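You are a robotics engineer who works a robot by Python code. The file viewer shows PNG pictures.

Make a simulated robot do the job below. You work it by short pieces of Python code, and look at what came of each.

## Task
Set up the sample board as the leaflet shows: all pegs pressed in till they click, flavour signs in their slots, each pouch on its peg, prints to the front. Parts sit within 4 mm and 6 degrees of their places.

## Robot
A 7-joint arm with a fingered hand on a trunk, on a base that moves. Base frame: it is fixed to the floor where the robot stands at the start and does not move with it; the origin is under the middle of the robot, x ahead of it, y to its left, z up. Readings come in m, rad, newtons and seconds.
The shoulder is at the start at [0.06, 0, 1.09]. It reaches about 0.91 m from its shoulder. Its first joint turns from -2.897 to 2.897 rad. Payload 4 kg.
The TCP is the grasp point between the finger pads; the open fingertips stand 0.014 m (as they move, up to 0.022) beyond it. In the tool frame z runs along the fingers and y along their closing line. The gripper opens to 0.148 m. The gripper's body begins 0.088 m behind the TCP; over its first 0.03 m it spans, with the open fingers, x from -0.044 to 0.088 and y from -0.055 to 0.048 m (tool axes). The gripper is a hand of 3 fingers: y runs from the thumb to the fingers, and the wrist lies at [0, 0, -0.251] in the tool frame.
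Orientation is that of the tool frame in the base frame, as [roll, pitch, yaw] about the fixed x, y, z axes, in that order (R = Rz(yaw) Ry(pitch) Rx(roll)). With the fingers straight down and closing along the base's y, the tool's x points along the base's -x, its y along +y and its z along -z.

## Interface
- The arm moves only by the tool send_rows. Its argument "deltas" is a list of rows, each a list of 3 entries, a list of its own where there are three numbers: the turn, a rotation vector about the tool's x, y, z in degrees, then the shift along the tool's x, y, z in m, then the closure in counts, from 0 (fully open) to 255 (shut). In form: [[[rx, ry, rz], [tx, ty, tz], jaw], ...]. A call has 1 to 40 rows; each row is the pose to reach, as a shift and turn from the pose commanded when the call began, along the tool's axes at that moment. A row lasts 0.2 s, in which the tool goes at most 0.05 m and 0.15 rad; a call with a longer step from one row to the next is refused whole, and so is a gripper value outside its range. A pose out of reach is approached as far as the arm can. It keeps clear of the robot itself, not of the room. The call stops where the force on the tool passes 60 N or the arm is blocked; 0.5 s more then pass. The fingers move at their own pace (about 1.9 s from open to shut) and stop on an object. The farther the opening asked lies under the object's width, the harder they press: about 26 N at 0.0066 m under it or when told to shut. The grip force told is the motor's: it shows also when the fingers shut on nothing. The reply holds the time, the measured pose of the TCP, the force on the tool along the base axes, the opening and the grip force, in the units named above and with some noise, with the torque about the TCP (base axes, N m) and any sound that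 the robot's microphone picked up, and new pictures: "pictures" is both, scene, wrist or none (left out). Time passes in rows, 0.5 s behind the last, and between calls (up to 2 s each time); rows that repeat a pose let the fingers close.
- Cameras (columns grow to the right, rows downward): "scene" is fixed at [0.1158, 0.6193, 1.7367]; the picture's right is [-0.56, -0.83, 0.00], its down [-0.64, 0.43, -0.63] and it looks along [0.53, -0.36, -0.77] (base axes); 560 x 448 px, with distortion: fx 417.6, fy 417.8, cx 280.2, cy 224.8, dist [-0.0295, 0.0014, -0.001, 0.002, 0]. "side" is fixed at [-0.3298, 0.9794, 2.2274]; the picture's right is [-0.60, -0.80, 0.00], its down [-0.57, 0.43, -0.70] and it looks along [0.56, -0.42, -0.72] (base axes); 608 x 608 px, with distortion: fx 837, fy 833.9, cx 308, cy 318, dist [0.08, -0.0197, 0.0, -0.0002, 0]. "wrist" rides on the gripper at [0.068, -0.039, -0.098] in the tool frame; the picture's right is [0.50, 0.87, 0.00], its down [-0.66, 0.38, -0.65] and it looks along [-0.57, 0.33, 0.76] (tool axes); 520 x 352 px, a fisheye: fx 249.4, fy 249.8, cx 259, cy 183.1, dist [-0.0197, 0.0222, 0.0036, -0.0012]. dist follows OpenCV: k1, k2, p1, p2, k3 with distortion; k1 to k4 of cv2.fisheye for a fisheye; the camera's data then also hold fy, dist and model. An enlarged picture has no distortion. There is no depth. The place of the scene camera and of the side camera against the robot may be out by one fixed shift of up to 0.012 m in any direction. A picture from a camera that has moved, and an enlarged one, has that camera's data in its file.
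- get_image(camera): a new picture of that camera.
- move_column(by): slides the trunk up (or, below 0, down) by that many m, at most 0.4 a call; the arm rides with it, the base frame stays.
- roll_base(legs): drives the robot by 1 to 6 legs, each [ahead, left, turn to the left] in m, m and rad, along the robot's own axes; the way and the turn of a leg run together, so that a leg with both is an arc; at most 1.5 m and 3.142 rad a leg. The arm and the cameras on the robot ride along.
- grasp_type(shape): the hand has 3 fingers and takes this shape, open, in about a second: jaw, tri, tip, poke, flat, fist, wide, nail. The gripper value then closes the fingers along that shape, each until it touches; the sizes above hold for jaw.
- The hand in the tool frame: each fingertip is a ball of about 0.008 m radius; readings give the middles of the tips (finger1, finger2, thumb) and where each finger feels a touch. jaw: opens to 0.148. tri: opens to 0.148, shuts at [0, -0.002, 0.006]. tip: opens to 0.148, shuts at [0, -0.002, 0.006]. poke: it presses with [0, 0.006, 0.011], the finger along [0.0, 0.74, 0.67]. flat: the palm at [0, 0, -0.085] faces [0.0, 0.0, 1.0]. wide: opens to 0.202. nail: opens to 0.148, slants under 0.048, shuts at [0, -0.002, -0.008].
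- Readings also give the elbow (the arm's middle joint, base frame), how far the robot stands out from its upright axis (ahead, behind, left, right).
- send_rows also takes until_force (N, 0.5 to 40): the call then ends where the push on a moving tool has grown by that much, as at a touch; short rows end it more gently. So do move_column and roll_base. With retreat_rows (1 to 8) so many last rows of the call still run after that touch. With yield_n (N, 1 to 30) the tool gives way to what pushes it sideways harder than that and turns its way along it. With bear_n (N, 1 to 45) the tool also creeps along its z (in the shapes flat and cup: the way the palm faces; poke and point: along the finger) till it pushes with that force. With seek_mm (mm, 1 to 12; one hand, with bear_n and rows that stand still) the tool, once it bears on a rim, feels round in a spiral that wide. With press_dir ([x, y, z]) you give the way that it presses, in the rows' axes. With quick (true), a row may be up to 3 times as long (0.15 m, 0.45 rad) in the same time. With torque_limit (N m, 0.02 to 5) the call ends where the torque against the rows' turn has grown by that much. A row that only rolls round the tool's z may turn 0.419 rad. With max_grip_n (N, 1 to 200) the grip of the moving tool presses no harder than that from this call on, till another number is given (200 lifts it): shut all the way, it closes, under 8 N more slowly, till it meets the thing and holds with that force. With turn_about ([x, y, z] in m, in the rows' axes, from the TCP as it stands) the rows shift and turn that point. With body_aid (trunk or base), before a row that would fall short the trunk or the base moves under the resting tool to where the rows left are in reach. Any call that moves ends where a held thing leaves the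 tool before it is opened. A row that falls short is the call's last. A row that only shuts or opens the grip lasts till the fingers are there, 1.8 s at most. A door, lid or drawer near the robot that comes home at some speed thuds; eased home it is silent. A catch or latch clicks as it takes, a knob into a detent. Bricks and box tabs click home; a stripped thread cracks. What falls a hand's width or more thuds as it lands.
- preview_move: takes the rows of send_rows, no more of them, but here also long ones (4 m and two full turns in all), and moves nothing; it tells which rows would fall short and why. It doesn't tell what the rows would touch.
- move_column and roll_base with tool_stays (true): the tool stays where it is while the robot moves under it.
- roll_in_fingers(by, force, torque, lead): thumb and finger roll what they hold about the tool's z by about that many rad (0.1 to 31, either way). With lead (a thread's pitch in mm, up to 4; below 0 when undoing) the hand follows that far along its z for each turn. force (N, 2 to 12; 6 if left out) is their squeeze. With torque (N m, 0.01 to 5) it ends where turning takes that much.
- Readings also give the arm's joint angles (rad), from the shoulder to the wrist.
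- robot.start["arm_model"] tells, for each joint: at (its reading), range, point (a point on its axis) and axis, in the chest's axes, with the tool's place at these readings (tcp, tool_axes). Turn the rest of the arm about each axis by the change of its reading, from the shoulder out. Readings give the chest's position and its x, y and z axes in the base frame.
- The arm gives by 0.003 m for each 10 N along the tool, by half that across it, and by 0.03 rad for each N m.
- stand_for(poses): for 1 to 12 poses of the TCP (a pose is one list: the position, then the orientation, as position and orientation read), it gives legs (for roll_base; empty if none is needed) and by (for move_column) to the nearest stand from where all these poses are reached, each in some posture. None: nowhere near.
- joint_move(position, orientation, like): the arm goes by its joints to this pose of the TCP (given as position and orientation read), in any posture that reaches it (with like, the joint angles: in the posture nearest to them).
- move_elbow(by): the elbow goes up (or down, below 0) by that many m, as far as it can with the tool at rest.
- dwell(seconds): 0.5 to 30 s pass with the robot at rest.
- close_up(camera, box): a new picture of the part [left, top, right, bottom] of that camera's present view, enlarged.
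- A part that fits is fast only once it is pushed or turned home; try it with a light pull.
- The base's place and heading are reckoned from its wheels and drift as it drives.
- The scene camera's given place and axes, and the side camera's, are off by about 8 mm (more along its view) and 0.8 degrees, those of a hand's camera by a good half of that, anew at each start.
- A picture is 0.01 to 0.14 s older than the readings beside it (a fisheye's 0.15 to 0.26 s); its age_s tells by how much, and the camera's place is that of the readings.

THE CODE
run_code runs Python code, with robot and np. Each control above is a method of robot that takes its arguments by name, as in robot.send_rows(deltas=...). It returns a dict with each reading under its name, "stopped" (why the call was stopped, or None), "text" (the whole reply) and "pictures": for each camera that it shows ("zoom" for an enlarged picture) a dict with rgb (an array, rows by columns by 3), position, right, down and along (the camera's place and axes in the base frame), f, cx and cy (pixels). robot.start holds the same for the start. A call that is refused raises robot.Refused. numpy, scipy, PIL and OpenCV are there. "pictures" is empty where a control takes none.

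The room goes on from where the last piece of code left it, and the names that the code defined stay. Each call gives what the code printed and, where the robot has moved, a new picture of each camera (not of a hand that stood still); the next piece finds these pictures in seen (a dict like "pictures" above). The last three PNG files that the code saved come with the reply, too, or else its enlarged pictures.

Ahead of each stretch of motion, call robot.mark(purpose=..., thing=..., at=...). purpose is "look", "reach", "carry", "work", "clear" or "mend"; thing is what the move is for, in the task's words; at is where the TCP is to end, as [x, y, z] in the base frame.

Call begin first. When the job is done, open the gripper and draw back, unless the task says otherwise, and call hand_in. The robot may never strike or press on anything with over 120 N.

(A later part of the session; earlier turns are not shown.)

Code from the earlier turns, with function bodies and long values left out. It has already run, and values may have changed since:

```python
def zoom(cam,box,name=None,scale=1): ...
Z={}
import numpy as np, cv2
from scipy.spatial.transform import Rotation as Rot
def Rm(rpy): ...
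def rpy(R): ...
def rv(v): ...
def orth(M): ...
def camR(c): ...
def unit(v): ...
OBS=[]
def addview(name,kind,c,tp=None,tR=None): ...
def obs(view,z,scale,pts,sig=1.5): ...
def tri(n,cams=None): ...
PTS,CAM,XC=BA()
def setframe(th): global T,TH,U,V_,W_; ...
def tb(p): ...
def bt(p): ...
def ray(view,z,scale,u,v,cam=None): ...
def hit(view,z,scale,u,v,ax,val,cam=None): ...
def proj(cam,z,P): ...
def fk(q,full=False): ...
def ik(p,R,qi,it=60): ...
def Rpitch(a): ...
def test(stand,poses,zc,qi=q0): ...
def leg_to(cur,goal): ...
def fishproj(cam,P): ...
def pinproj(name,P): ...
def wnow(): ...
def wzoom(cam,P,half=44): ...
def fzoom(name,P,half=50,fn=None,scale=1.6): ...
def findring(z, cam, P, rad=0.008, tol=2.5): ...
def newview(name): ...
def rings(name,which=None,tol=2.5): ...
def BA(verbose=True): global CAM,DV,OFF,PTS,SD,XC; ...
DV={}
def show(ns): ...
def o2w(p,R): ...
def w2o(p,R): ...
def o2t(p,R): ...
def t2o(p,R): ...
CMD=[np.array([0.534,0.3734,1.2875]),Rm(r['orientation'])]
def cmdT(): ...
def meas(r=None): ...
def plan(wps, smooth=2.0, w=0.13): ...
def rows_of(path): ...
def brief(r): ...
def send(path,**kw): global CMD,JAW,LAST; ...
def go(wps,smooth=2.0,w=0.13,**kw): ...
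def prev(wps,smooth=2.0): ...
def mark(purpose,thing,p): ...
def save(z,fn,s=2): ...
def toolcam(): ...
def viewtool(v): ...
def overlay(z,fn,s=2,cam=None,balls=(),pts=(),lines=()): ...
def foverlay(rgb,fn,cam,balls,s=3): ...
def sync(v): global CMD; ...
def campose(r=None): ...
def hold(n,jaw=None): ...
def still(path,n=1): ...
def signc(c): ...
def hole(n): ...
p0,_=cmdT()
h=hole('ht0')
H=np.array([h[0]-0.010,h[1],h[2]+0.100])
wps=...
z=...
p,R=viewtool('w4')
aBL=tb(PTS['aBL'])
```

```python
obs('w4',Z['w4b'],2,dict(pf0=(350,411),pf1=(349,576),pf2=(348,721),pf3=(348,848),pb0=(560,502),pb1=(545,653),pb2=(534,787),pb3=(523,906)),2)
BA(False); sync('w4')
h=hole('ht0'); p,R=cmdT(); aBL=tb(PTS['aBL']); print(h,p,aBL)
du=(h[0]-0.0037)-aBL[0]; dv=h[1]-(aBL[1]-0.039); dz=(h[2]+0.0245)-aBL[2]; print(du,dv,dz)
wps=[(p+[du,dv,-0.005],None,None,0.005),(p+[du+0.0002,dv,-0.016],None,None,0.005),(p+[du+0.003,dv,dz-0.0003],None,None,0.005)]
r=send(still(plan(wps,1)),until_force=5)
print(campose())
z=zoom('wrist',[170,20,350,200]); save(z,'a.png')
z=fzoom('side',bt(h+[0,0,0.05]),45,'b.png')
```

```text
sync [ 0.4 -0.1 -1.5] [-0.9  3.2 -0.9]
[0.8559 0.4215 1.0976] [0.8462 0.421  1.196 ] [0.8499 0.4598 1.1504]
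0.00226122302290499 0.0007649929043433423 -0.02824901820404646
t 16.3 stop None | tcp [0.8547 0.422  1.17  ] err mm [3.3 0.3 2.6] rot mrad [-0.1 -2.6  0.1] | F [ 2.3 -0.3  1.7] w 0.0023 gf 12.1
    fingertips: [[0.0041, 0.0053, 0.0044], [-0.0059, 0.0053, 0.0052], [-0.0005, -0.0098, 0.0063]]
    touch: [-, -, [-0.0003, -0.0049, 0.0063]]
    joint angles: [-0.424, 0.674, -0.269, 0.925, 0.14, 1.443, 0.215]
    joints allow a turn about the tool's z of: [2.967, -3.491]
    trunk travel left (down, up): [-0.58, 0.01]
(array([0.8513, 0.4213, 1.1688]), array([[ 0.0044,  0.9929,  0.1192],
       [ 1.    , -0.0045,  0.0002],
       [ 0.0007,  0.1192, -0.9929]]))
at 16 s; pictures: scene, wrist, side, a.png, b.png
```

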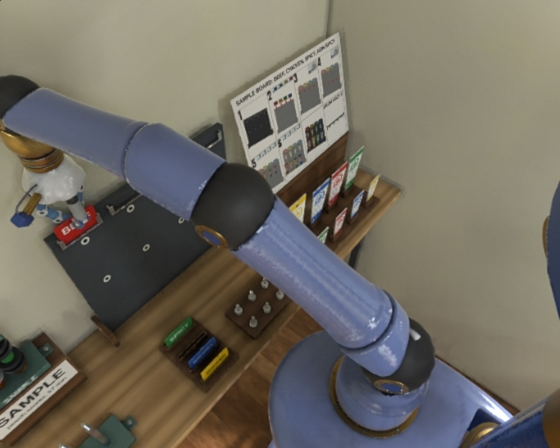

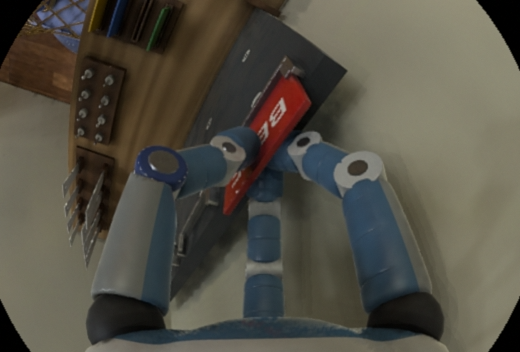

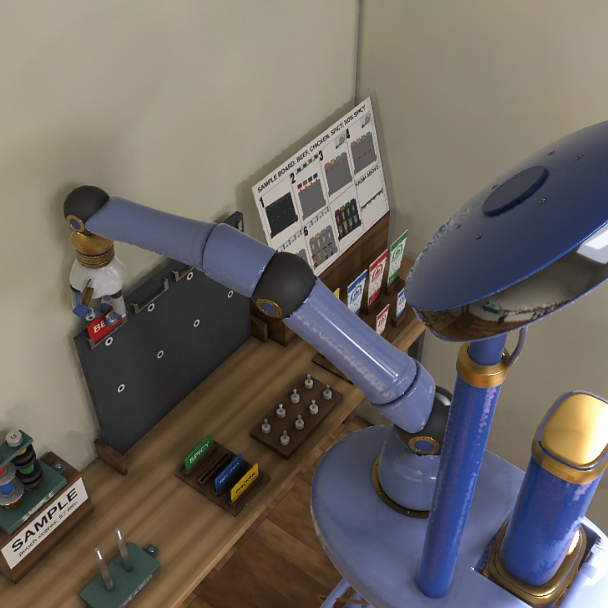

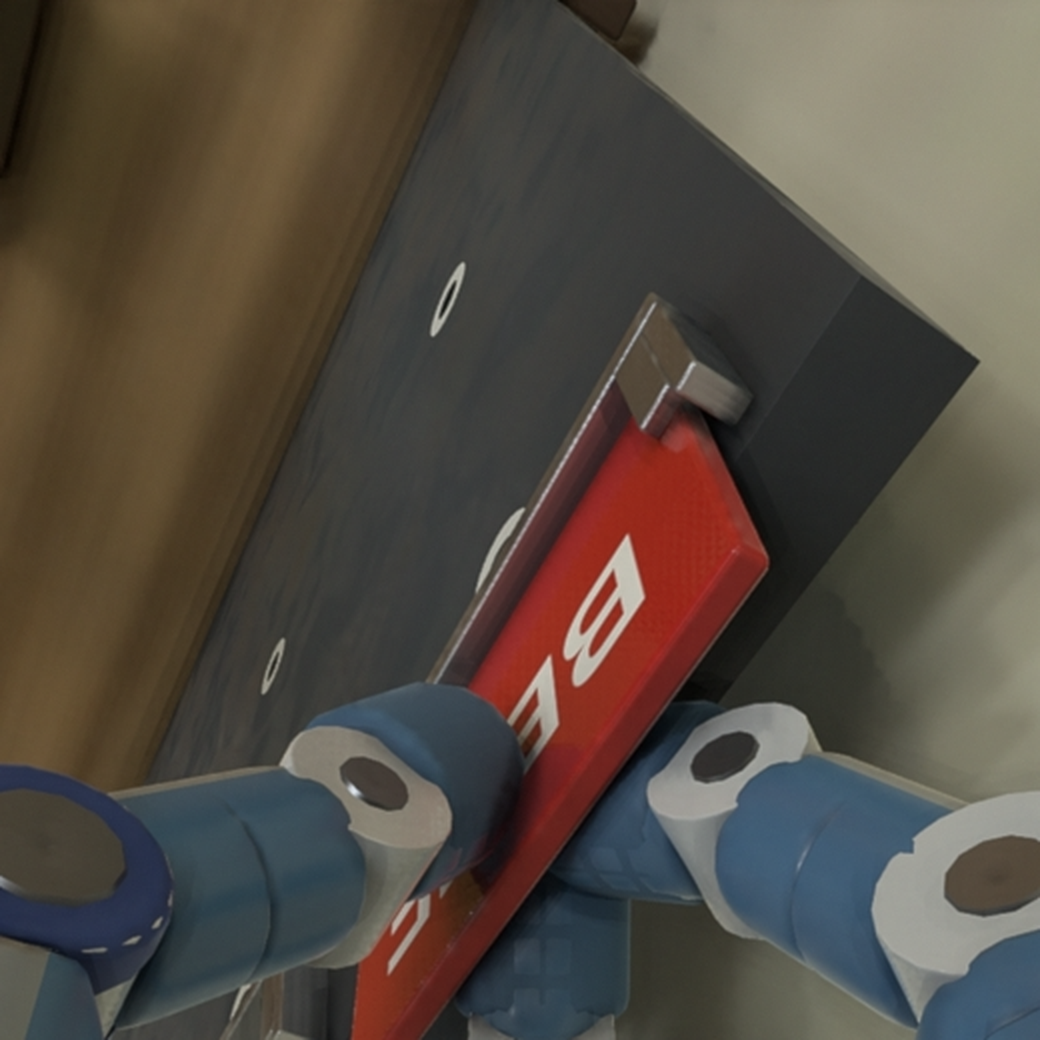

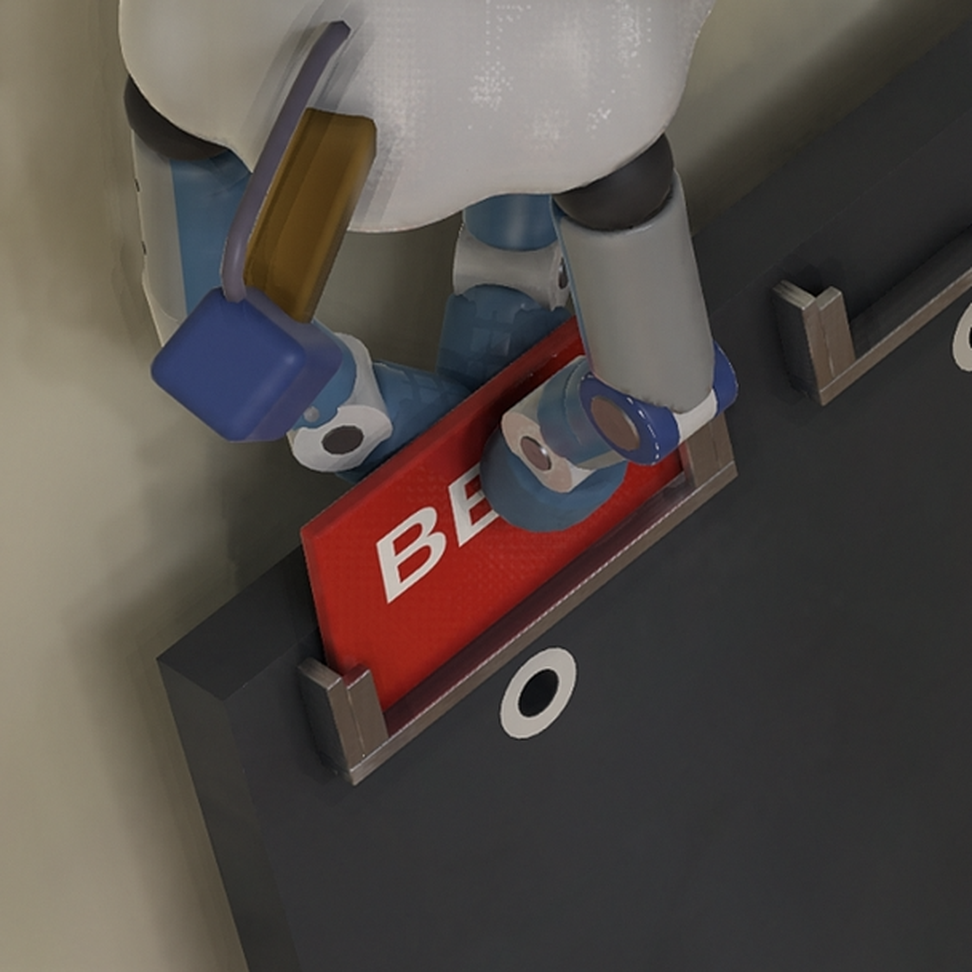

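```python
def release_sign(name):
    p,R=cmdT()
    mark('clear',name,p+[-0.004,0,0.036])
    return hold(1,206)+hold(1,206)
def to_sign(c,name,first):
    G=signc(c)+[0.004,0,-0.004]; p,R=cmdT()
    mark('clear',first,p+[0,0,0.036])
    send(hold(2,206))
    mark('reach',name,G)
    wps=[(p+[0.000,0,0.034],None,None,0.015),(p+[-0.05,0,0.045],None,None,0.035),(G+[0,0,0.10],Rpitch(0),214,0.044),(G+[0,0,0.03],None,None,0.03),(G,None,None,0.012)]
    return send(still(plan(wps,2)))
r=to_sign('y','yellow CHICKEN flavour sign','red BEEF flavour sign')
print(campose(),signc('y'))
z=zoom('wrist',[170,40,350,220]); save(z,'a.png')
z=fzoom('side',bt(hole('ht0')+[0,0,0.04]),35,'b.png')
```

```text
t 17.9 stop None | tcp [0.8531 0.4212 1.1676] err mm [ 1.7 -0.5  0.2] rot mrad [-0.1 -2.6  0.1] | F [ 0.5 -0.2 -1.1] w 0.0285 gf 0.0
    mean force: [0.49, 0.18, 0.43]
    fingertips: [[0.0202, 0.0117, 0.0059], [-0.0183, 0.0107, 0.0054], [-0.0001, -0.0218, 0.005]]
    joint angles: [-0.424, 0.674, -0.269, 0.929, 0.14, 1.44, 0.215]
    joints allow a turn about the tool's z of: [2.967, -3.491]
    trunk travel left (down, up): [-0.58, 0.01]
t 22.1 stop None | tcp [0.6029 0.3755 0.8311] err mm [2.6 0.9 1.6] rot mrad [-2.  -1.6 -2.3] | F [-0.8 -0.5  0.7] w 0.0234 gf 0.0
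    fingertips: [[0.0168, 0.009, 0.0054], [-0.0175, 0.0099, 0.0056], [0.0001, -0.0198, 0.0055]]
    joint angles: [-0.442, 0.654, -0.096, 2.281, 0.272, 0.213, 0.101]
    joints allow a turn about the tool's z of: [3.84, -4.538]
    trunk travel left (down, up): [-0.58, 0.01]
(array([0.6014, 0.3765, 0.8297]), array([[ 0.0009,  1.    ,  0.003 ],
       [ 1.    , -0.0009,  0.001 ],
       [ 0.001 ,  0.003 , -1.    ]])) [0.5964 0.3746 0.8335]
at 22 s; pictures: scene, wrist, side, a.png, b.png
```

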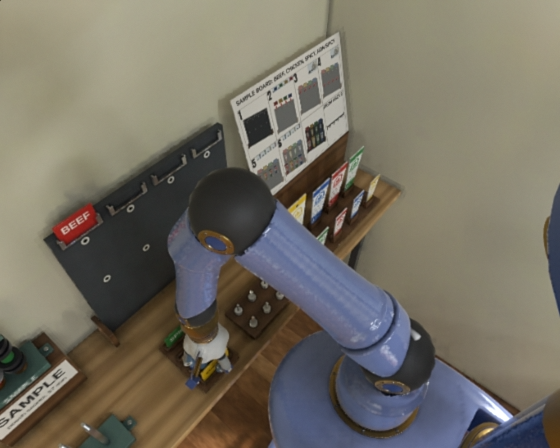

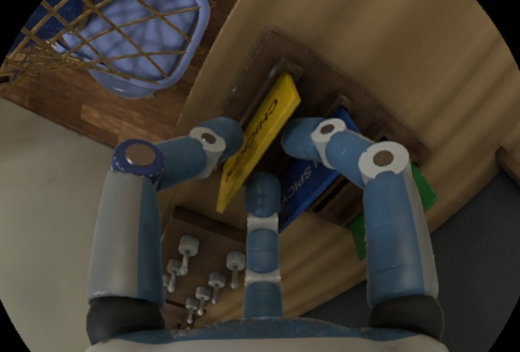

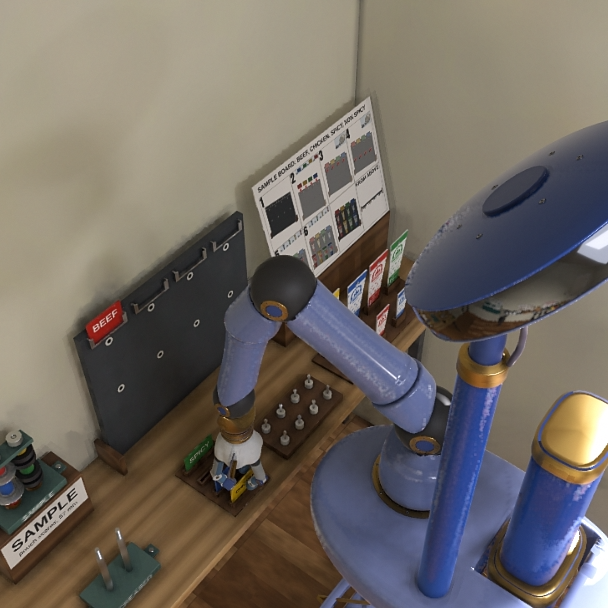

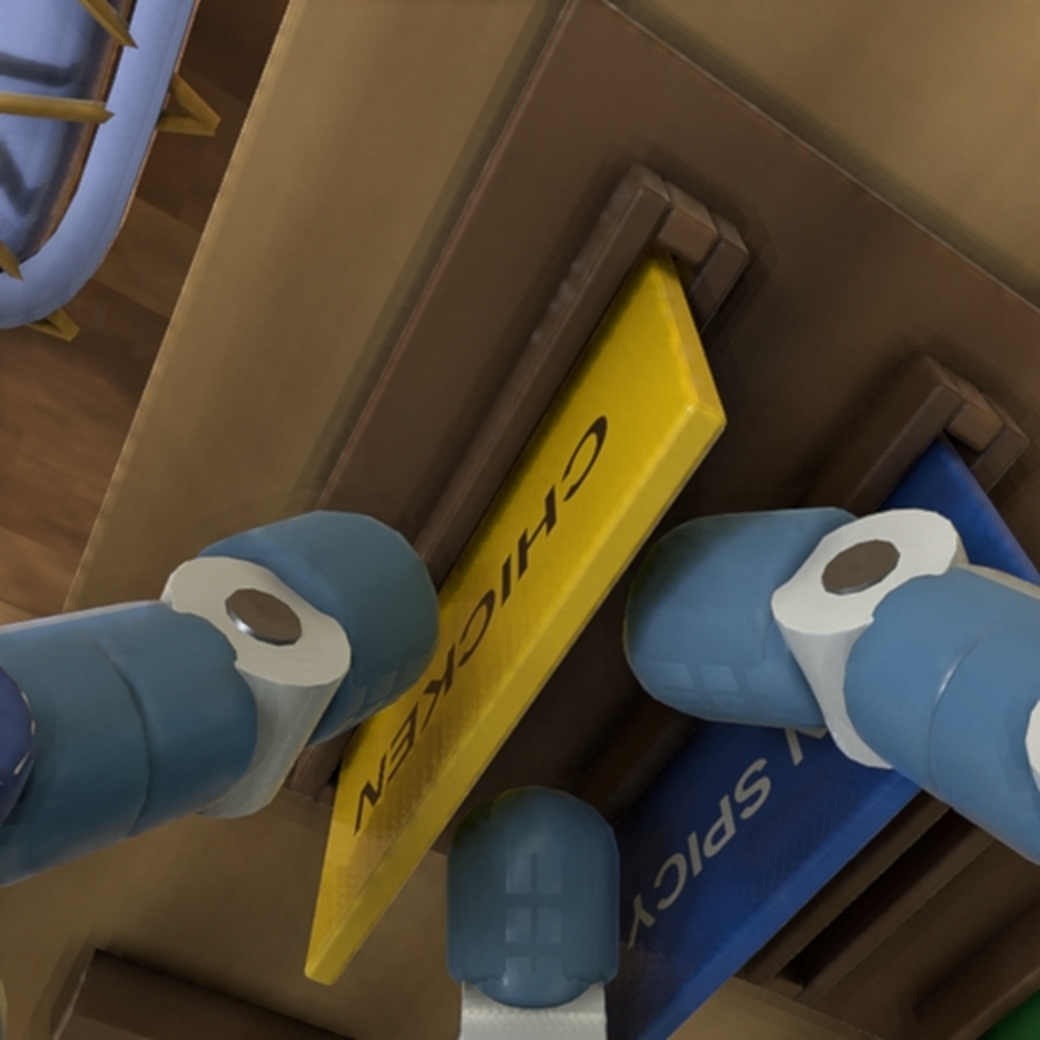

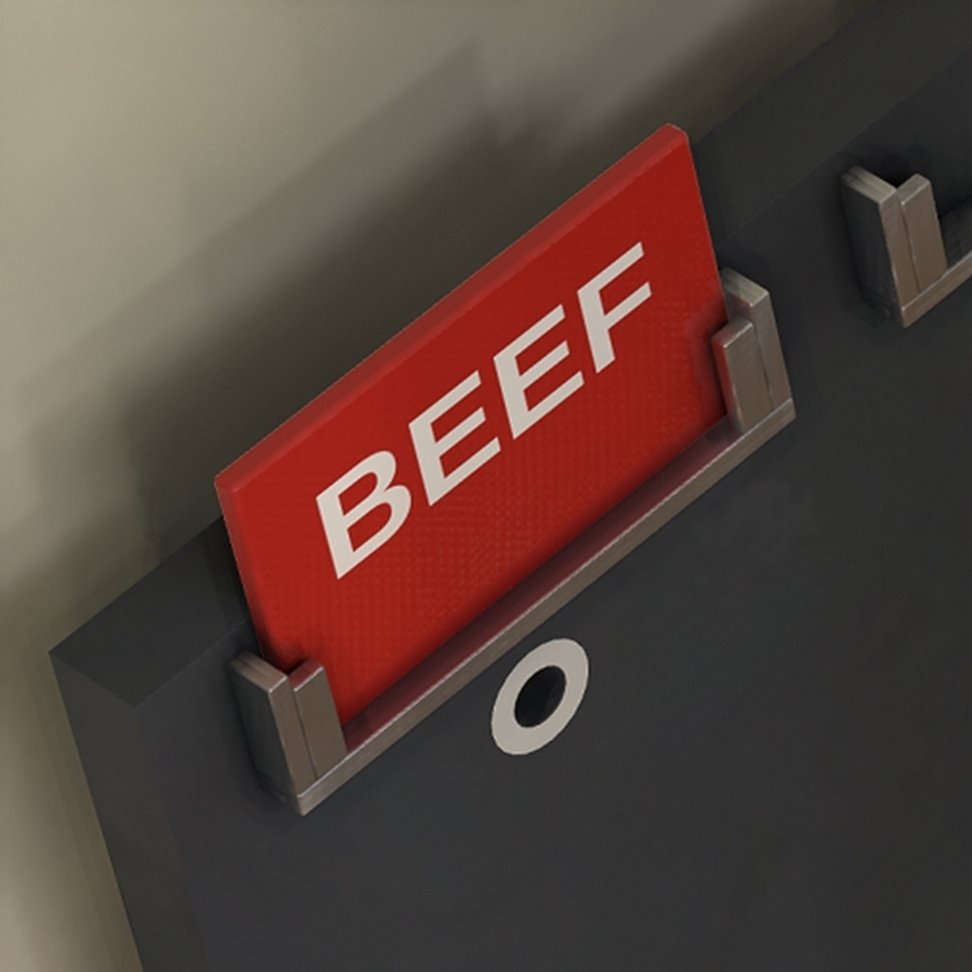

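```python
zs=z
zc=fzoom('scene',bt(hole('ht0')+[0,0,0.04]),37,'a.png',1.8)
h=hole('ht0')
for uv in [(232,490),(686,134),(216,479),(669,123)]:
    print(uv,hit('side',zs,1.6,*uv,2,h[2]+0.0245+0.05), hit('side',zs,1.6,*uv,0,h[0]-0.003))
for uv in [(342,727),(727,416),(530,572)]:
    print('bottom',uv,hit('side',zs,1.6,*uv,2,h[2]+0.0245))
for uv in [(300,797),(793,400)]: print('floor front',hit('side',zs,1.6,*uv,0,tb(PTS['s0lip'])[0]))
for uv in [(301,690),(325,670),(289,678),(314,658)]: print('lip top',hit('side',zs,1.6,*uv,2,tb(PTS['s0lip'])[2]))
print(h)
```

```text
(232, 490) [0.8524 0.46   1.1721] [0.8529 0.4596 1.1715]
(686, 134) [0.8523 0.3817 1.1721] [0.8529 0.3813 1.1715]
(216, 479) [0.8554 0.4599 1.1721] [0.8529 0.4614 1.175 ]
(669, 123) [0.8555 0.3816 1.1721] [0.8529 0.3835 1.1752]
bottom (342, 727) [0.8527 0.4535 1.1221]
bottom (727, 416) [0.8528 0.385  1.1221]
bottom (530, 572) [0.8531 0.4201 1.1221]
floor front [0.8481 0.4651 1.1221]
floor front [0.8481 0.3776 1.1218]
lip top [0.8474 0.4612 1.1394]
lip top [0.8475 0.457  1.1394]
lip top [0.8502 0.4607 1.1394]
lip top [0.8502 0.4564 1.1394]
[0.8559 0.4215 1.0976]
at 22 s; pictures: a.png
```

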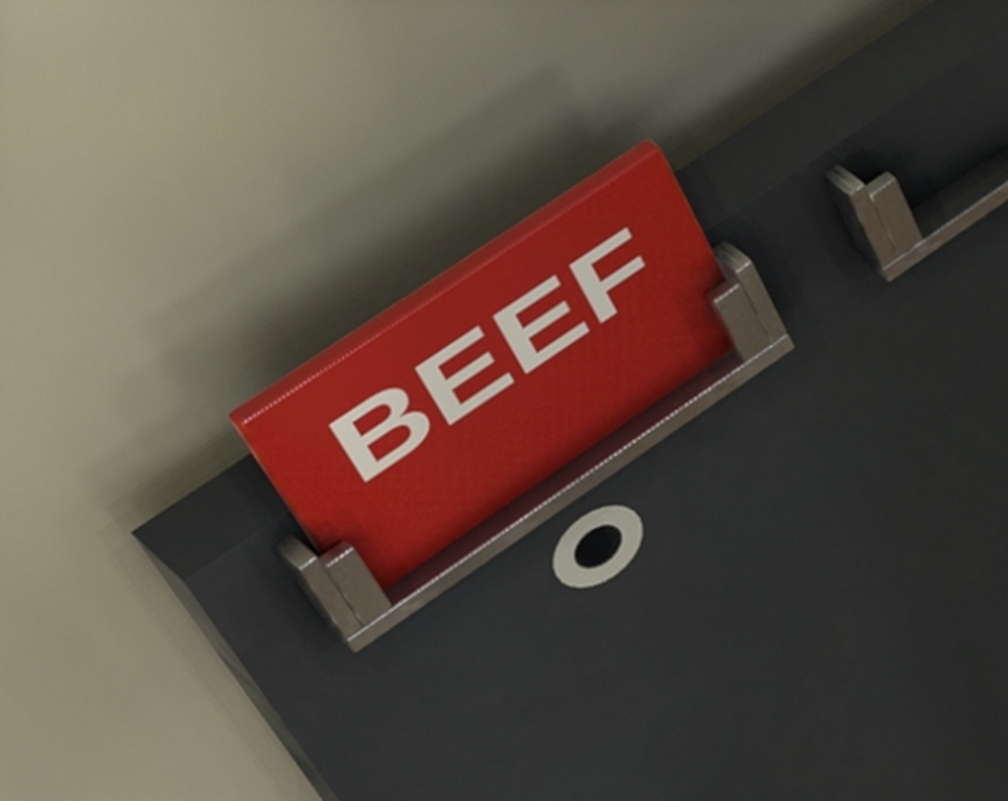

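```python
def csync():
    global CMD
    p,R=campose(); pc,Rc=cmdT(); print('csync',np.round((p-pc)*1000,1),np.round(Rot.from_matrix(R@Rc.T).as_rotvec()*1000,1)); CMD=list(t2o(p,R))
def carry_sign(c,k,name):
    csync(); p0,_=cmdT(); G=signc(c)+[0.0028,0,0]; G[2]=p0[2]
    mark('reach',name,G)
    path=plan([(G,Rpitch(0),255,0.01)],0); path=[(path[-1][0],path[-1][1],255)]*3
    r=send(path,max_grip_n=12)
    if not 0.001<r['grip_width']<0.006: print('GRIP?'); return r
    h=hole('ht%d'%k); H=np.array([h[0]-0.0085,h[1],h[2]+0.100])
    wps=[(G+[0,0,0.02],None,None,0.012),(G+[0,0,0.09],None,None,0.035),([h[0]-0.06,h[1],H[2]+0.008],Rpitch(7),None,0.042),(H,None,None,0.02)]
    mark('carry',name,[h[0]-0.005,h[1],h[2]+0.07])
    r=send(still(plan(wps,2)))
    v='s%d'%k; newview(v); print(campose()); rings(v)
    Z[v]=zoom('wrist',[220,30,340,150]); save(Z[v],'a.png')
    Z[v+'side']=fzoom('side',bt(h+[0,0,0.06]),40,'b.png')
    Z[v+'scene']=fzoom('scene',bt(h+[0,0,0.06]),40,'c.png',1.8)
    return r
r=carry_sign('y',1,'yellow CHICKEN flavour sign')
```

```text
csync [1.  1.9 0.1] [ 1.  -3.  -0.9]
t 23.2 stop None | tcp [0.6006 0.3736 0.8296] err mm [ 1.5 -1.  -0.1] rot mrad [-2.  -1.6 -2.3] | F [-0.3 -0.2  0. ] w 0.0032 gf 10.1
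    mean force: [-0.15, -0.26, 0.25]
    fingertips: [[0.0091, 0.0059, 0.0063], [-0.0065, 0.0056, 0.0074], [-0.0003, -0.0128, 0.007]]
    touch: [[0.0064, 0.0002, 0.0061], [-0.0048, -0.0012, 0.0073], [0.0001, -0.0055, 0.007]]
    joint angles: [-0.435, 0.651, -0.093, 2.292, 0.272, 0.206, 0.098]
    joints allow a turn about the tool's z of: [3.84, -4.538]
    trunk travel left (down, up): [-0.58, 0.01]
t 27.0 stop None | tcp [0.8491 0.3114 1.1979] err mm [ 1.9 -2.2  0.1] rot mrad [-1.   8.6 -1.3] | F [ 0.  -0.9  0.8] w 0.0011 gf 11.7
    fingertips: [[0.0064, 0.0047, 0.0051], [-0.0049, 0.0053, 0.0046], [0.0004, -0.0085, 0.0065]]
    touch: [-, -, [-0.0005, -0.0042, 0.0064]]
    joint angles: [-0.284, 0.586, -0.353, 0.995, 0.194, 1.473, -0.009]
    joints allow a turn about the tool's z of: [3.316, -3.142]
    trunk travel left (down, up): [-0.58, 0.01]
(array([0.8478, 0.3114, 1.1983]), array([[ 0.0022,  0.9934,  0.1151],
       [ 1.    , -0.0023,  0.0008],
       [ 0.0011,  0.1151, -0.9934]]))
[('hb1', array([5.2, 3.1]), 1.24), ('hb2', array([5. , 1.8]), 1.25)]
at 27 s; pictures: scene, wrist, side, a.png, b.png, c.png
```

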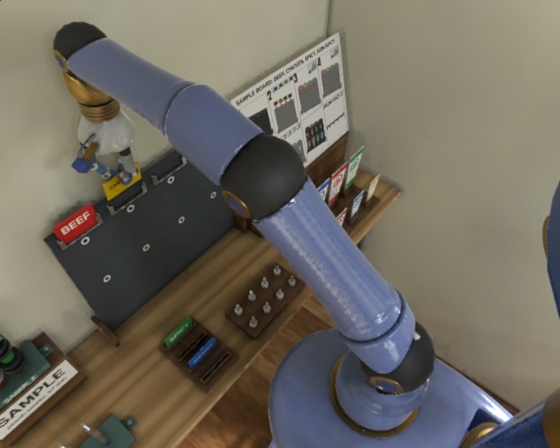

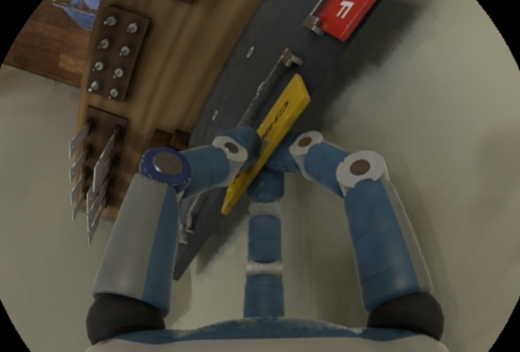

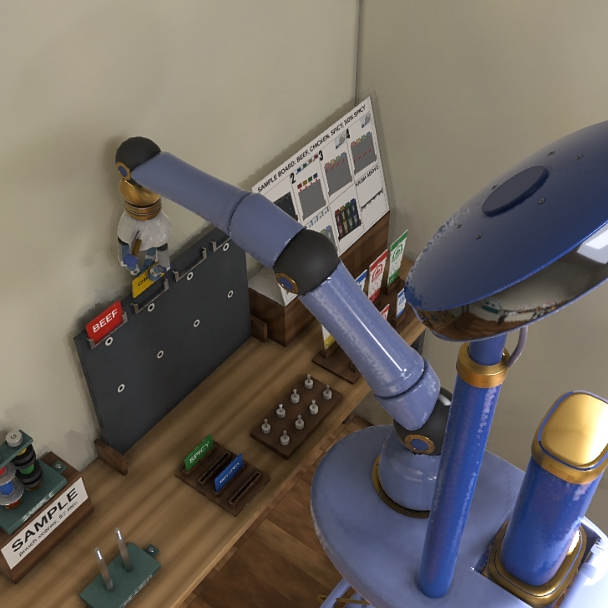

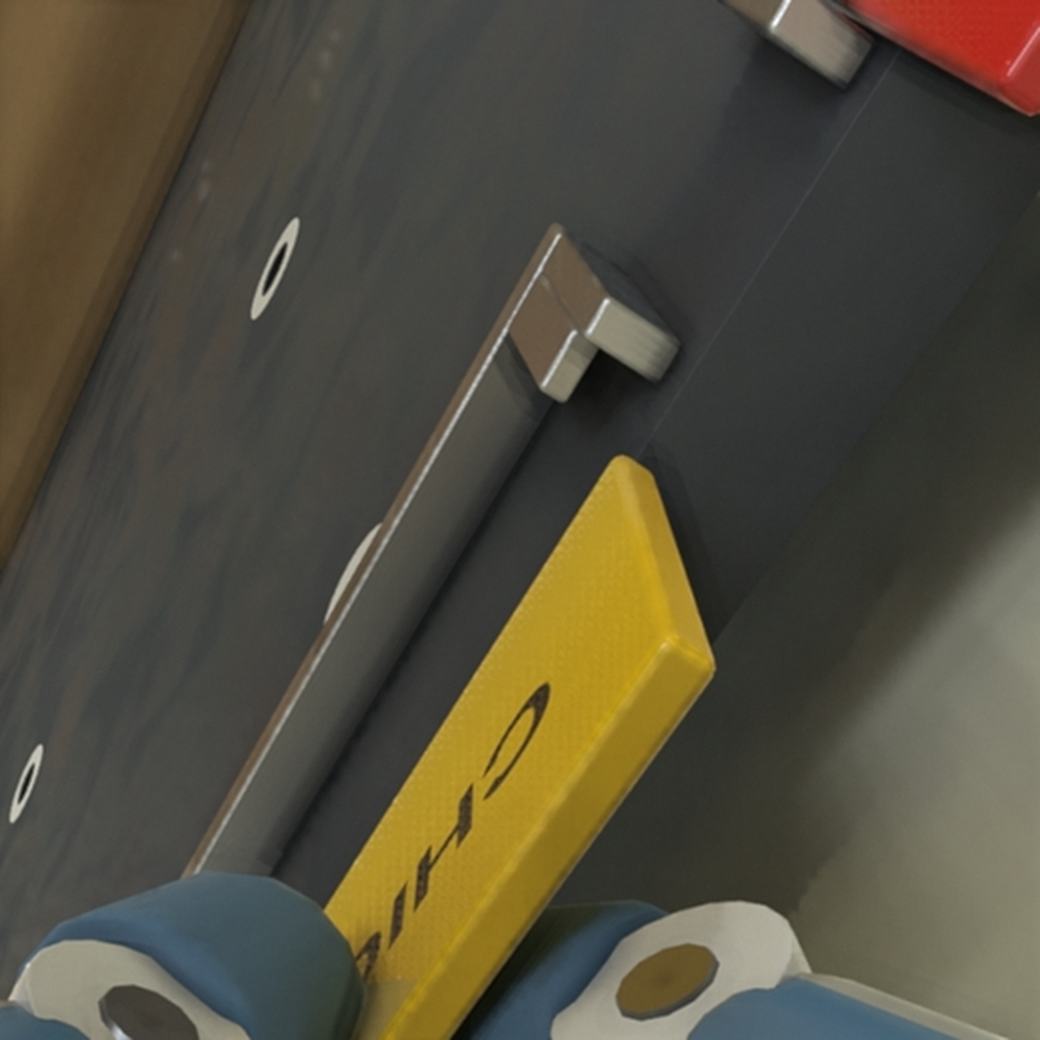

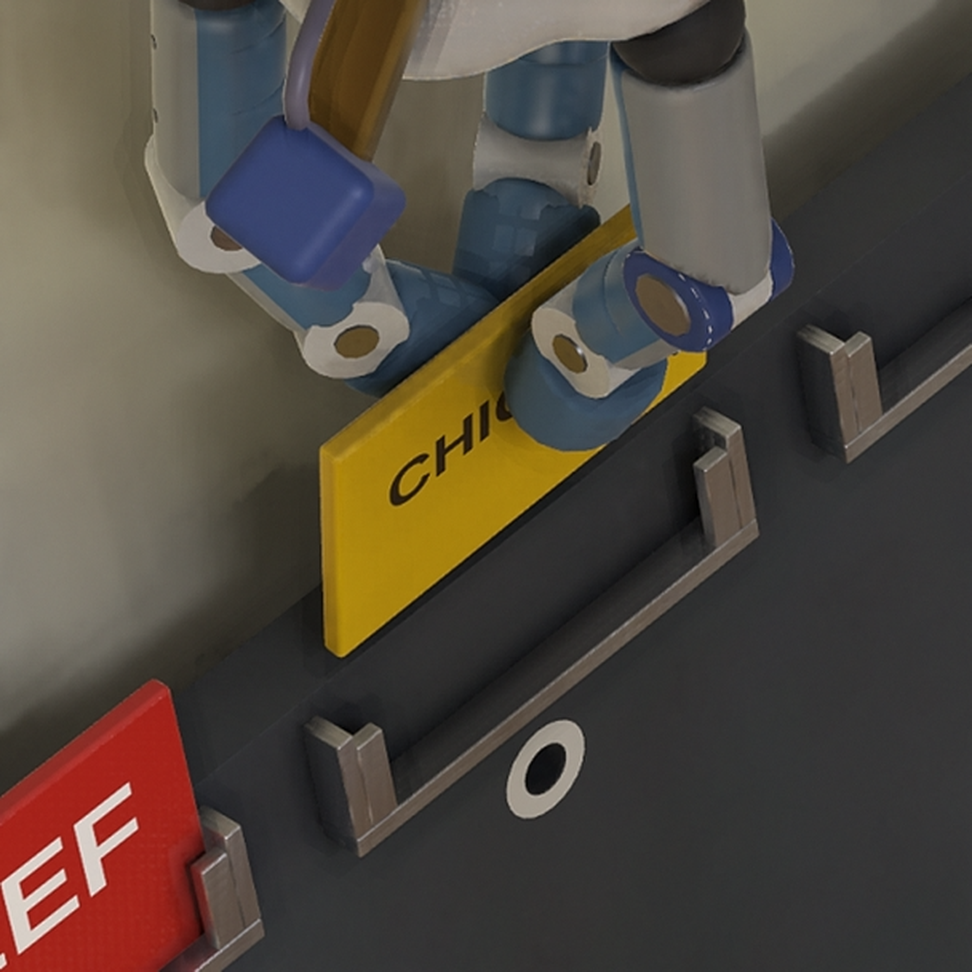

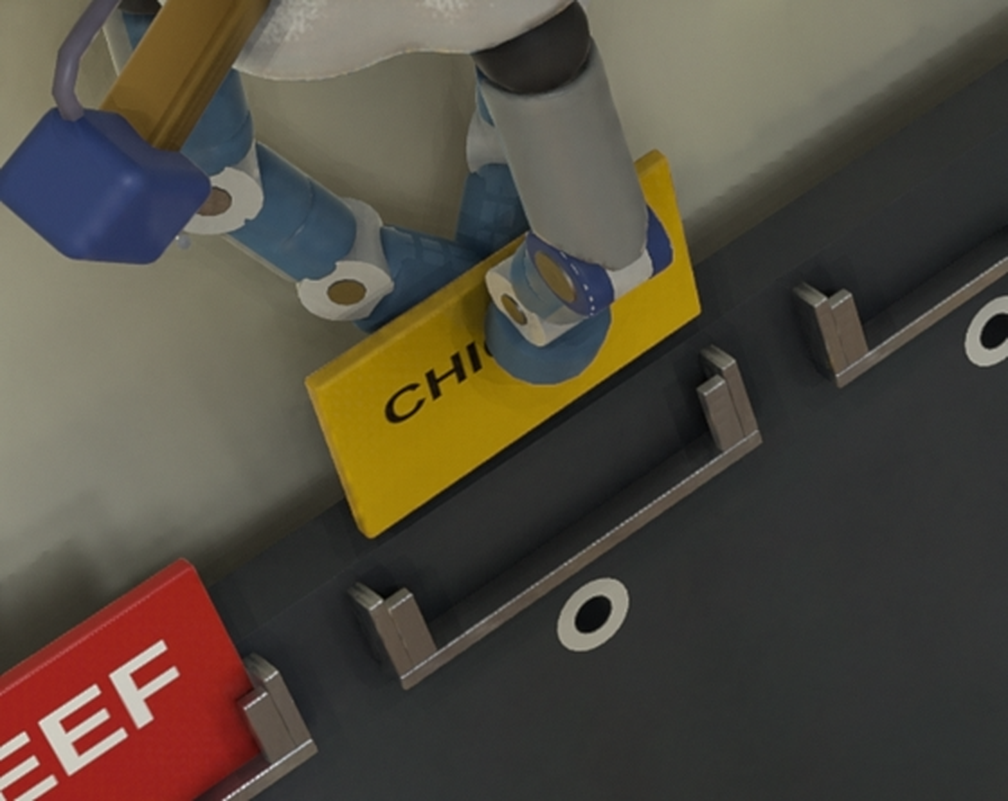

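```python
def fit_sign(k,w,sd,sc):
    v='s%d'%k; nm=lambda d:{v+a:b for a,b in d.items()}
    obs(v,Z[v],2,nm(w),3); obs('side',Z[v+'side'],1.6,nm(sd),2); obs('scene',Z[v+'scene'],1.8,nm(sc),2)
    for c,z in (('side',Z[v+'side']),('scene',Z[v+'scene'])):
        f=findring(z,CAM[c],PTS['ht%d'%k])
        if f: obs(c,z,1,{'ht%d'%k:f[:2]},0.5)
    BA(); h=hole('ht%d'%k); p,R=viewtool(v)
    for n in w: print(n,tb(PTS[v+n])-h,R.T@(tb(PTS[v+n])-p))
    a=tb(PTS[v+'TL']);b=tb(PTS[v+'BL']); print('lean',np.degrees(np.arctan2(b[0]-a[0],a[2]-b[2])),'roll',np.degrees(np.arctan2(b[1]-a[1],a[2]-b[2])))
fit_sign(1,dict(TL=(668,641),BL=(617,455),wf=(607,298),lip=(541,388)),dict(TL=(335,456),BL=(341,659),wf=(338,750),lip=(382,729)),dict(TL=(318,392),BL=(371,540),wf=(367,612),lip=(412,595)))
print(hit('scene',Z['s1scene'],1.8,701,314,0,tb(PTS['s1BL'])[0])-hole('ht1'))
```

```text
rms 0.52 TH 16.357
mount [-0.006   0.0009 -0.001   0.0028 -0.0028 -0.0018] +- [0.0009 0.001  0.0018 0.0013 0.0023 0.0024]
off {1: array([0.0014, 0.0022, 0.0062])}
  w0 [ 0.3323  0.231  -0.212  -0.558   0.9393 -0.349 ]
  w1 [ 0.0908 -0.1607  0.3906  1.0248 -0.1712 -1.3148]
  w2 [ 0.9068  0.5253 -1.0038  0.1912 -0.2039  0.4944]
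  w3 [-0.1519  0.1497  0.478  -0.1283 -0.0491  0.1026]
  w4 [ 0.0536 -0.3667 -0.0274 -0.1335 -0.227   0.4636]
  s1 [-0.8927 -0.1277  0.1988 -0.533   0.919   0.4592]
TL [-0.0137  0.0376  0.1035] [ 0.0397 -0.0045 -0.0032]
BL [-0.0031  0.0361  0.0548] [0.0381 0.0005 0.0464]
wf [-0.0069  0.0435  0.0436] [ 0.0456 -0.0046  0.057 ]
lip [-0.007   0.0348  0.041 ] [ 0.0368 -0.0049  0.0597]
lean 12.294807921503974 roll -1.7767858624987571
[-0.0031 -0.0426  0.0559]
at 27 s; pictures: none, as the robot has not moved
```

```python
def insert_sign(k,vc=None):
    v='s%d'%k; sync(v); h=hole('ht%d'%k); p,R=cmdT(); b=tb(PTS[v+'BL']); a=tb(PTS[v+'TL']); lip=tb(PTS[v+'lip'])
    du=0.5*((h[0]-0.0037)+(lip[0]+0.0042))-b[0]; dv=h[1]-(0.8*b[1]+0.2*a[1]-0.0391); dz=(h[2]+0.0245)-b[2]; print(du,dv,dz)
    zin=(h[2]+0.037)-b[2]
    wps=[(p+[du,dv,(h[2]+0.049)-b[2]],None,None,0.005),(p+[du+0.0002,dv,zin],None,None,0.006),([h[0]-0.0042,p[1]+dv,p[2]+dz],None,None,0.005)]
    r=send(still(plan(wps,1)),until_force=6); print(campose()[0]-h)
    return r
r=insert_sign(1)
z=fzoom('side',bt(hole('ht1')+[0,0,0.05]),40,'a.png')
```

```text
sync [-0.3 -2.1  0.7] [ 0.8  7.8 -1.7]
-0.00013131396304300047 0.00273177910495237 -0.030293847612029356
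t 28.4 stop stopped in row 4: the force on the tool changed by as much as was asked; the commanded pose now lies on the row's line, as far along as the tool got | tcp [0.8483 0.315  1.1927] err mm [0. 0. 0.] rot mrad [ 0.2 -5.3 -0.6] | F [ 0.1 -0.2  2.3] w 0.0012 gf 11.5
    fingertips: [[0.0051, 0.0054, 0.0044], [-0.0049, 0.0053, 0.0046], [0.0004, -0.0085, 0.0065]]
    touch: [-, -, [-0.0002, -0.0042, 0.0059]]
    joint angles: [-0.293, 0.583, -0.351, 1.025, 0.19, 1.445, -0.002]
    joints allow a turn about the tool's z of: [3.316, -3.142]
    trunk travel left (down, up): [-0.58, 0.01]
    stopped in row 4: the force on the tool changed by as much as was asked; the commanded pose now lies on the row's line, as far along as the tool got
[-0.0078  0.0008  0.0945]
at 28 s; pictures: scene, wrist, side, a.png
```

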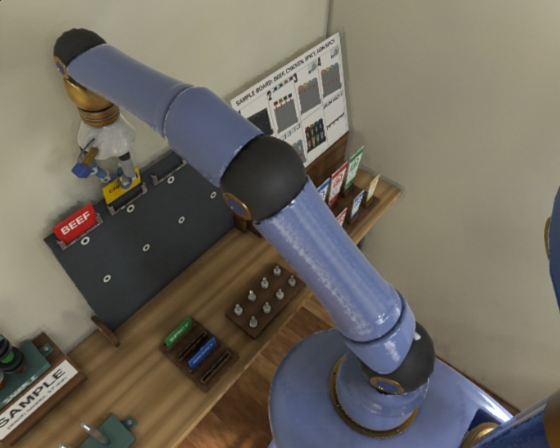

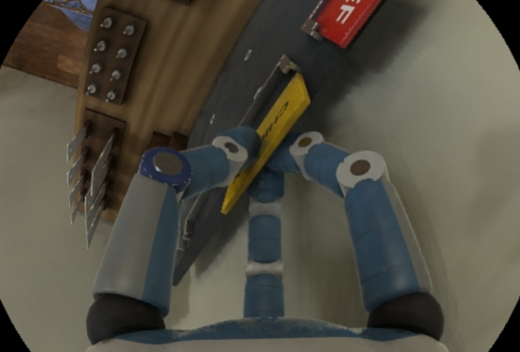

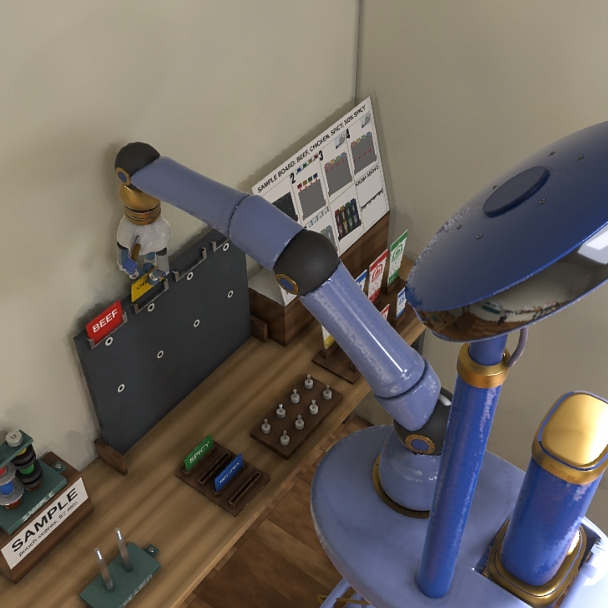

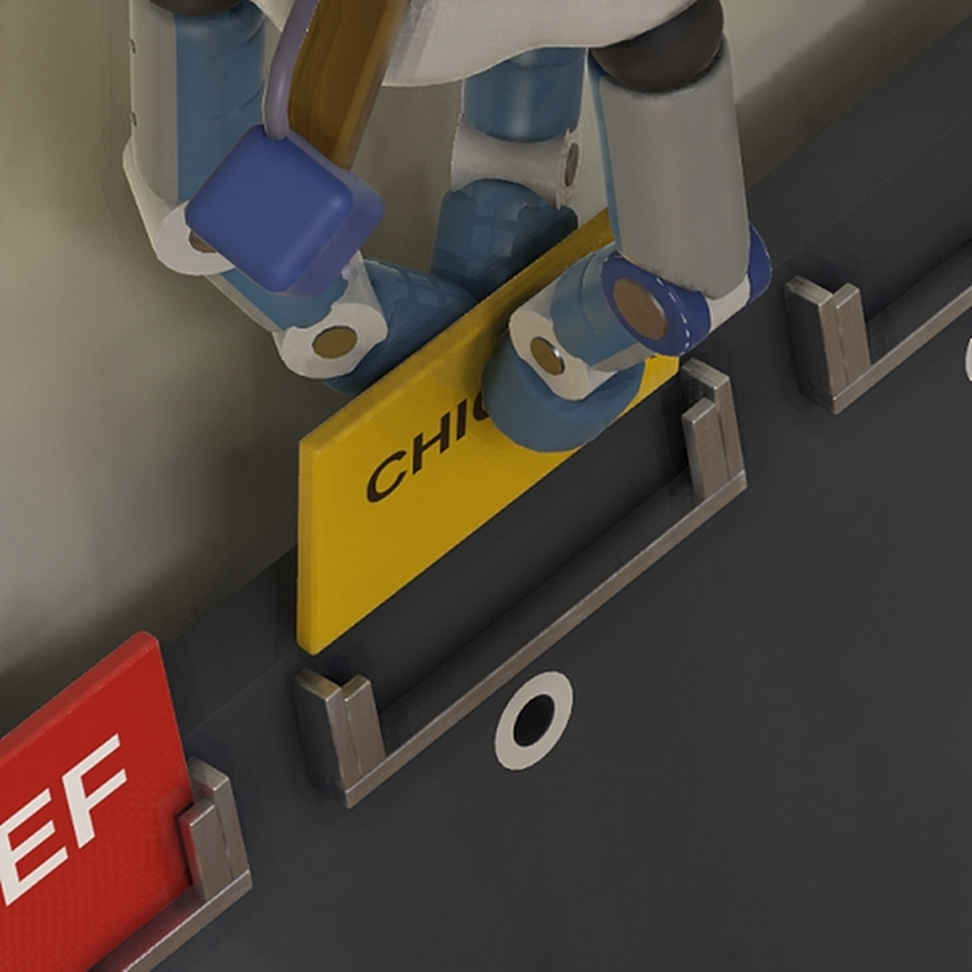

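```python
OBS[:]=[o for o in OBS if o[0]!='s1']; BA(False)
zsd=z
v='s1b'; newview(v); rings(v)
Z[v]=zoom('wrist',[220,30,340,150]); save(Z[v],'a.png')
h=hole('ht1')
print(hit('side',zsd,1.6,313,657,2,h[2]+0.0485)-h,hit('side',zsd,1.6,298,646,2,h[2]+0.0485)-h, hit('side',zsd,1.6,680,368,2,h[2]+0.0495)-h)
```

```text
[('hb1', array([0.6, 4.7]), 1.23), ('hb2', array([-0. ,  5.2]), 1.24)]
[-0.0028  0.0408  0.0485] [0.0006 0.0405 0.0485] [-0.0042 -0.0374  0.0495]
at 28 s; pictures: a.png
```

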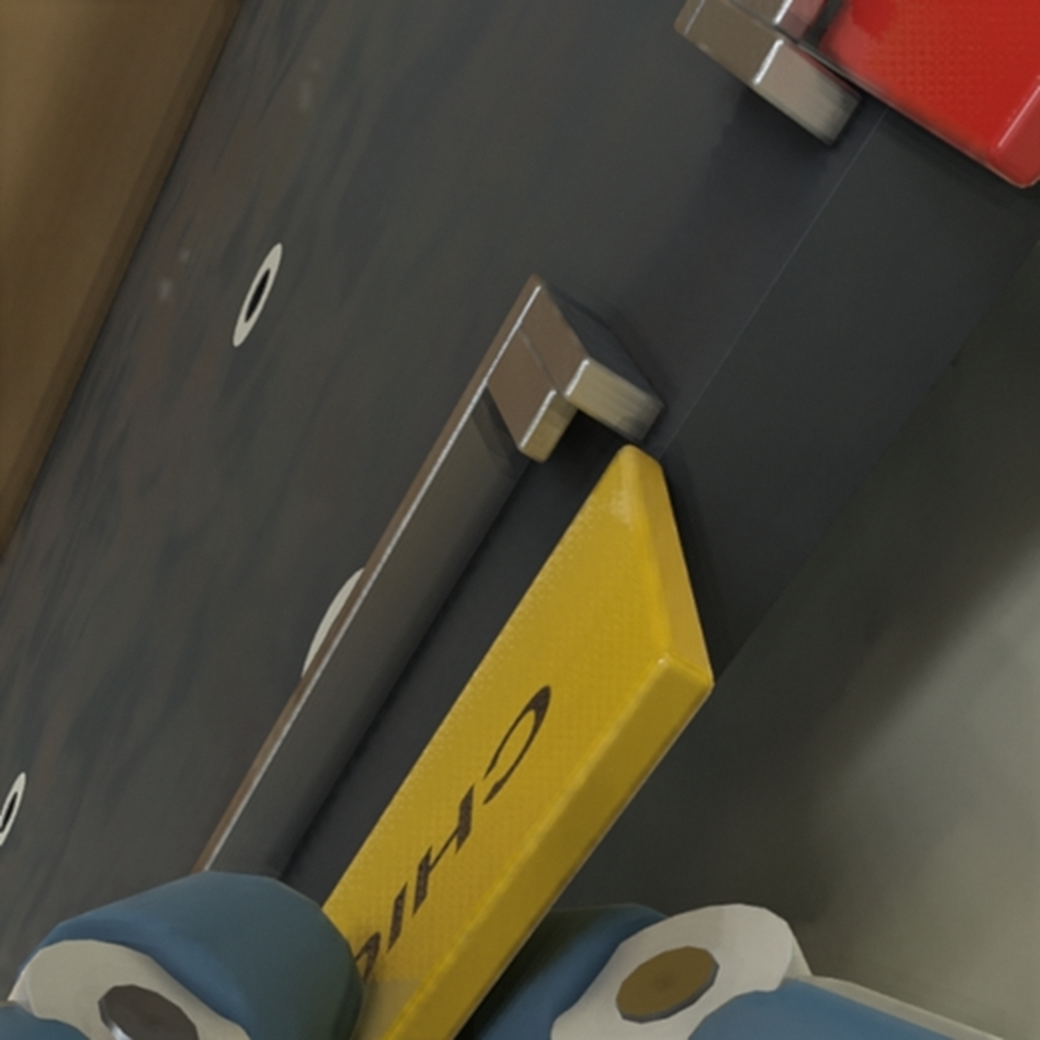

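```python
obs(v,Z[v],2,dict(s1wf=(585,360),s1lip=(520,447)),3); BA(False)
print(hit(v,Z[v],2,622,445,2,h[2]+0.0485)-h,hit(v,Z[v],2,660,464,2,h[2]+0.0485)-h, DV[v]*1000)
csync(); p,R=cmdT()
mark('carry','yellow CHICKEN flavour sign',[h[0]-0.004,h[1],h[2]+0.07])
wps=[(p+[-0.0015,-0.0008,0.001],None,None,0.002),(p+[-0.002,-0.0012,-0.003],None,None,0.004),(p+[-0.0018,-0.0012,-0.011],None,None,0.005),([h[0]-0.0042,p[1]-0.0012,p[2]-0.0243],None,None,0.005)]
r=send(still(plan(wps,1)),until_force=6); print(campose()[0]-h)
z=fzoom('side',bt(hole('ht1')+[0,0,0.05]),40,'a.png')
```

```text
[-0.0022  0.0411  0.0485] [0.0014 0.0414 0.0485] [-0.4939  0.1989 -0.7463  0.73   -0.0995  0.2942]
csync [-0.2 -0.9 -0.5] [-0.6 -2.8  0.2]
t 30.1 stop stopped in row 6: the force on the tool changed by as much as was asked; the commanded pose now lies on the row's line, as far along as the tool got | tcp [0.8463 0.3156 1.1819] err mm [0. 0. 0.] rot mrad [-0.2 -3.5 -0.8] | F [1.2 1.8 1.8] w 0.0012 gf 12.3
    fingertips: [[0.006, 0.0058, 0.0046], [-0.0043, 0.0065, 0.0053], [0.0004, -0.0085, 0.0065]]
    touch: [-, -, [0.0, -0.0037, 0.0063]]
    joint angles: [-0.3, 0.567, -0.349, 1.077, 0.185, 1.405, -0.003]
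    joints allow a turn about the tool's z of: [3.316, -3.316]
    trunk travel left (down, up): [-0.58, 0.01]
    stopped in row 6: the force on the tool changed by as much as was asked; the commanded pose now lies on the row's line, as far along as the tool got
[-0.0109  0.004   0.0852]
at 30 s; pictures: scene, wrist, side, a.png
```

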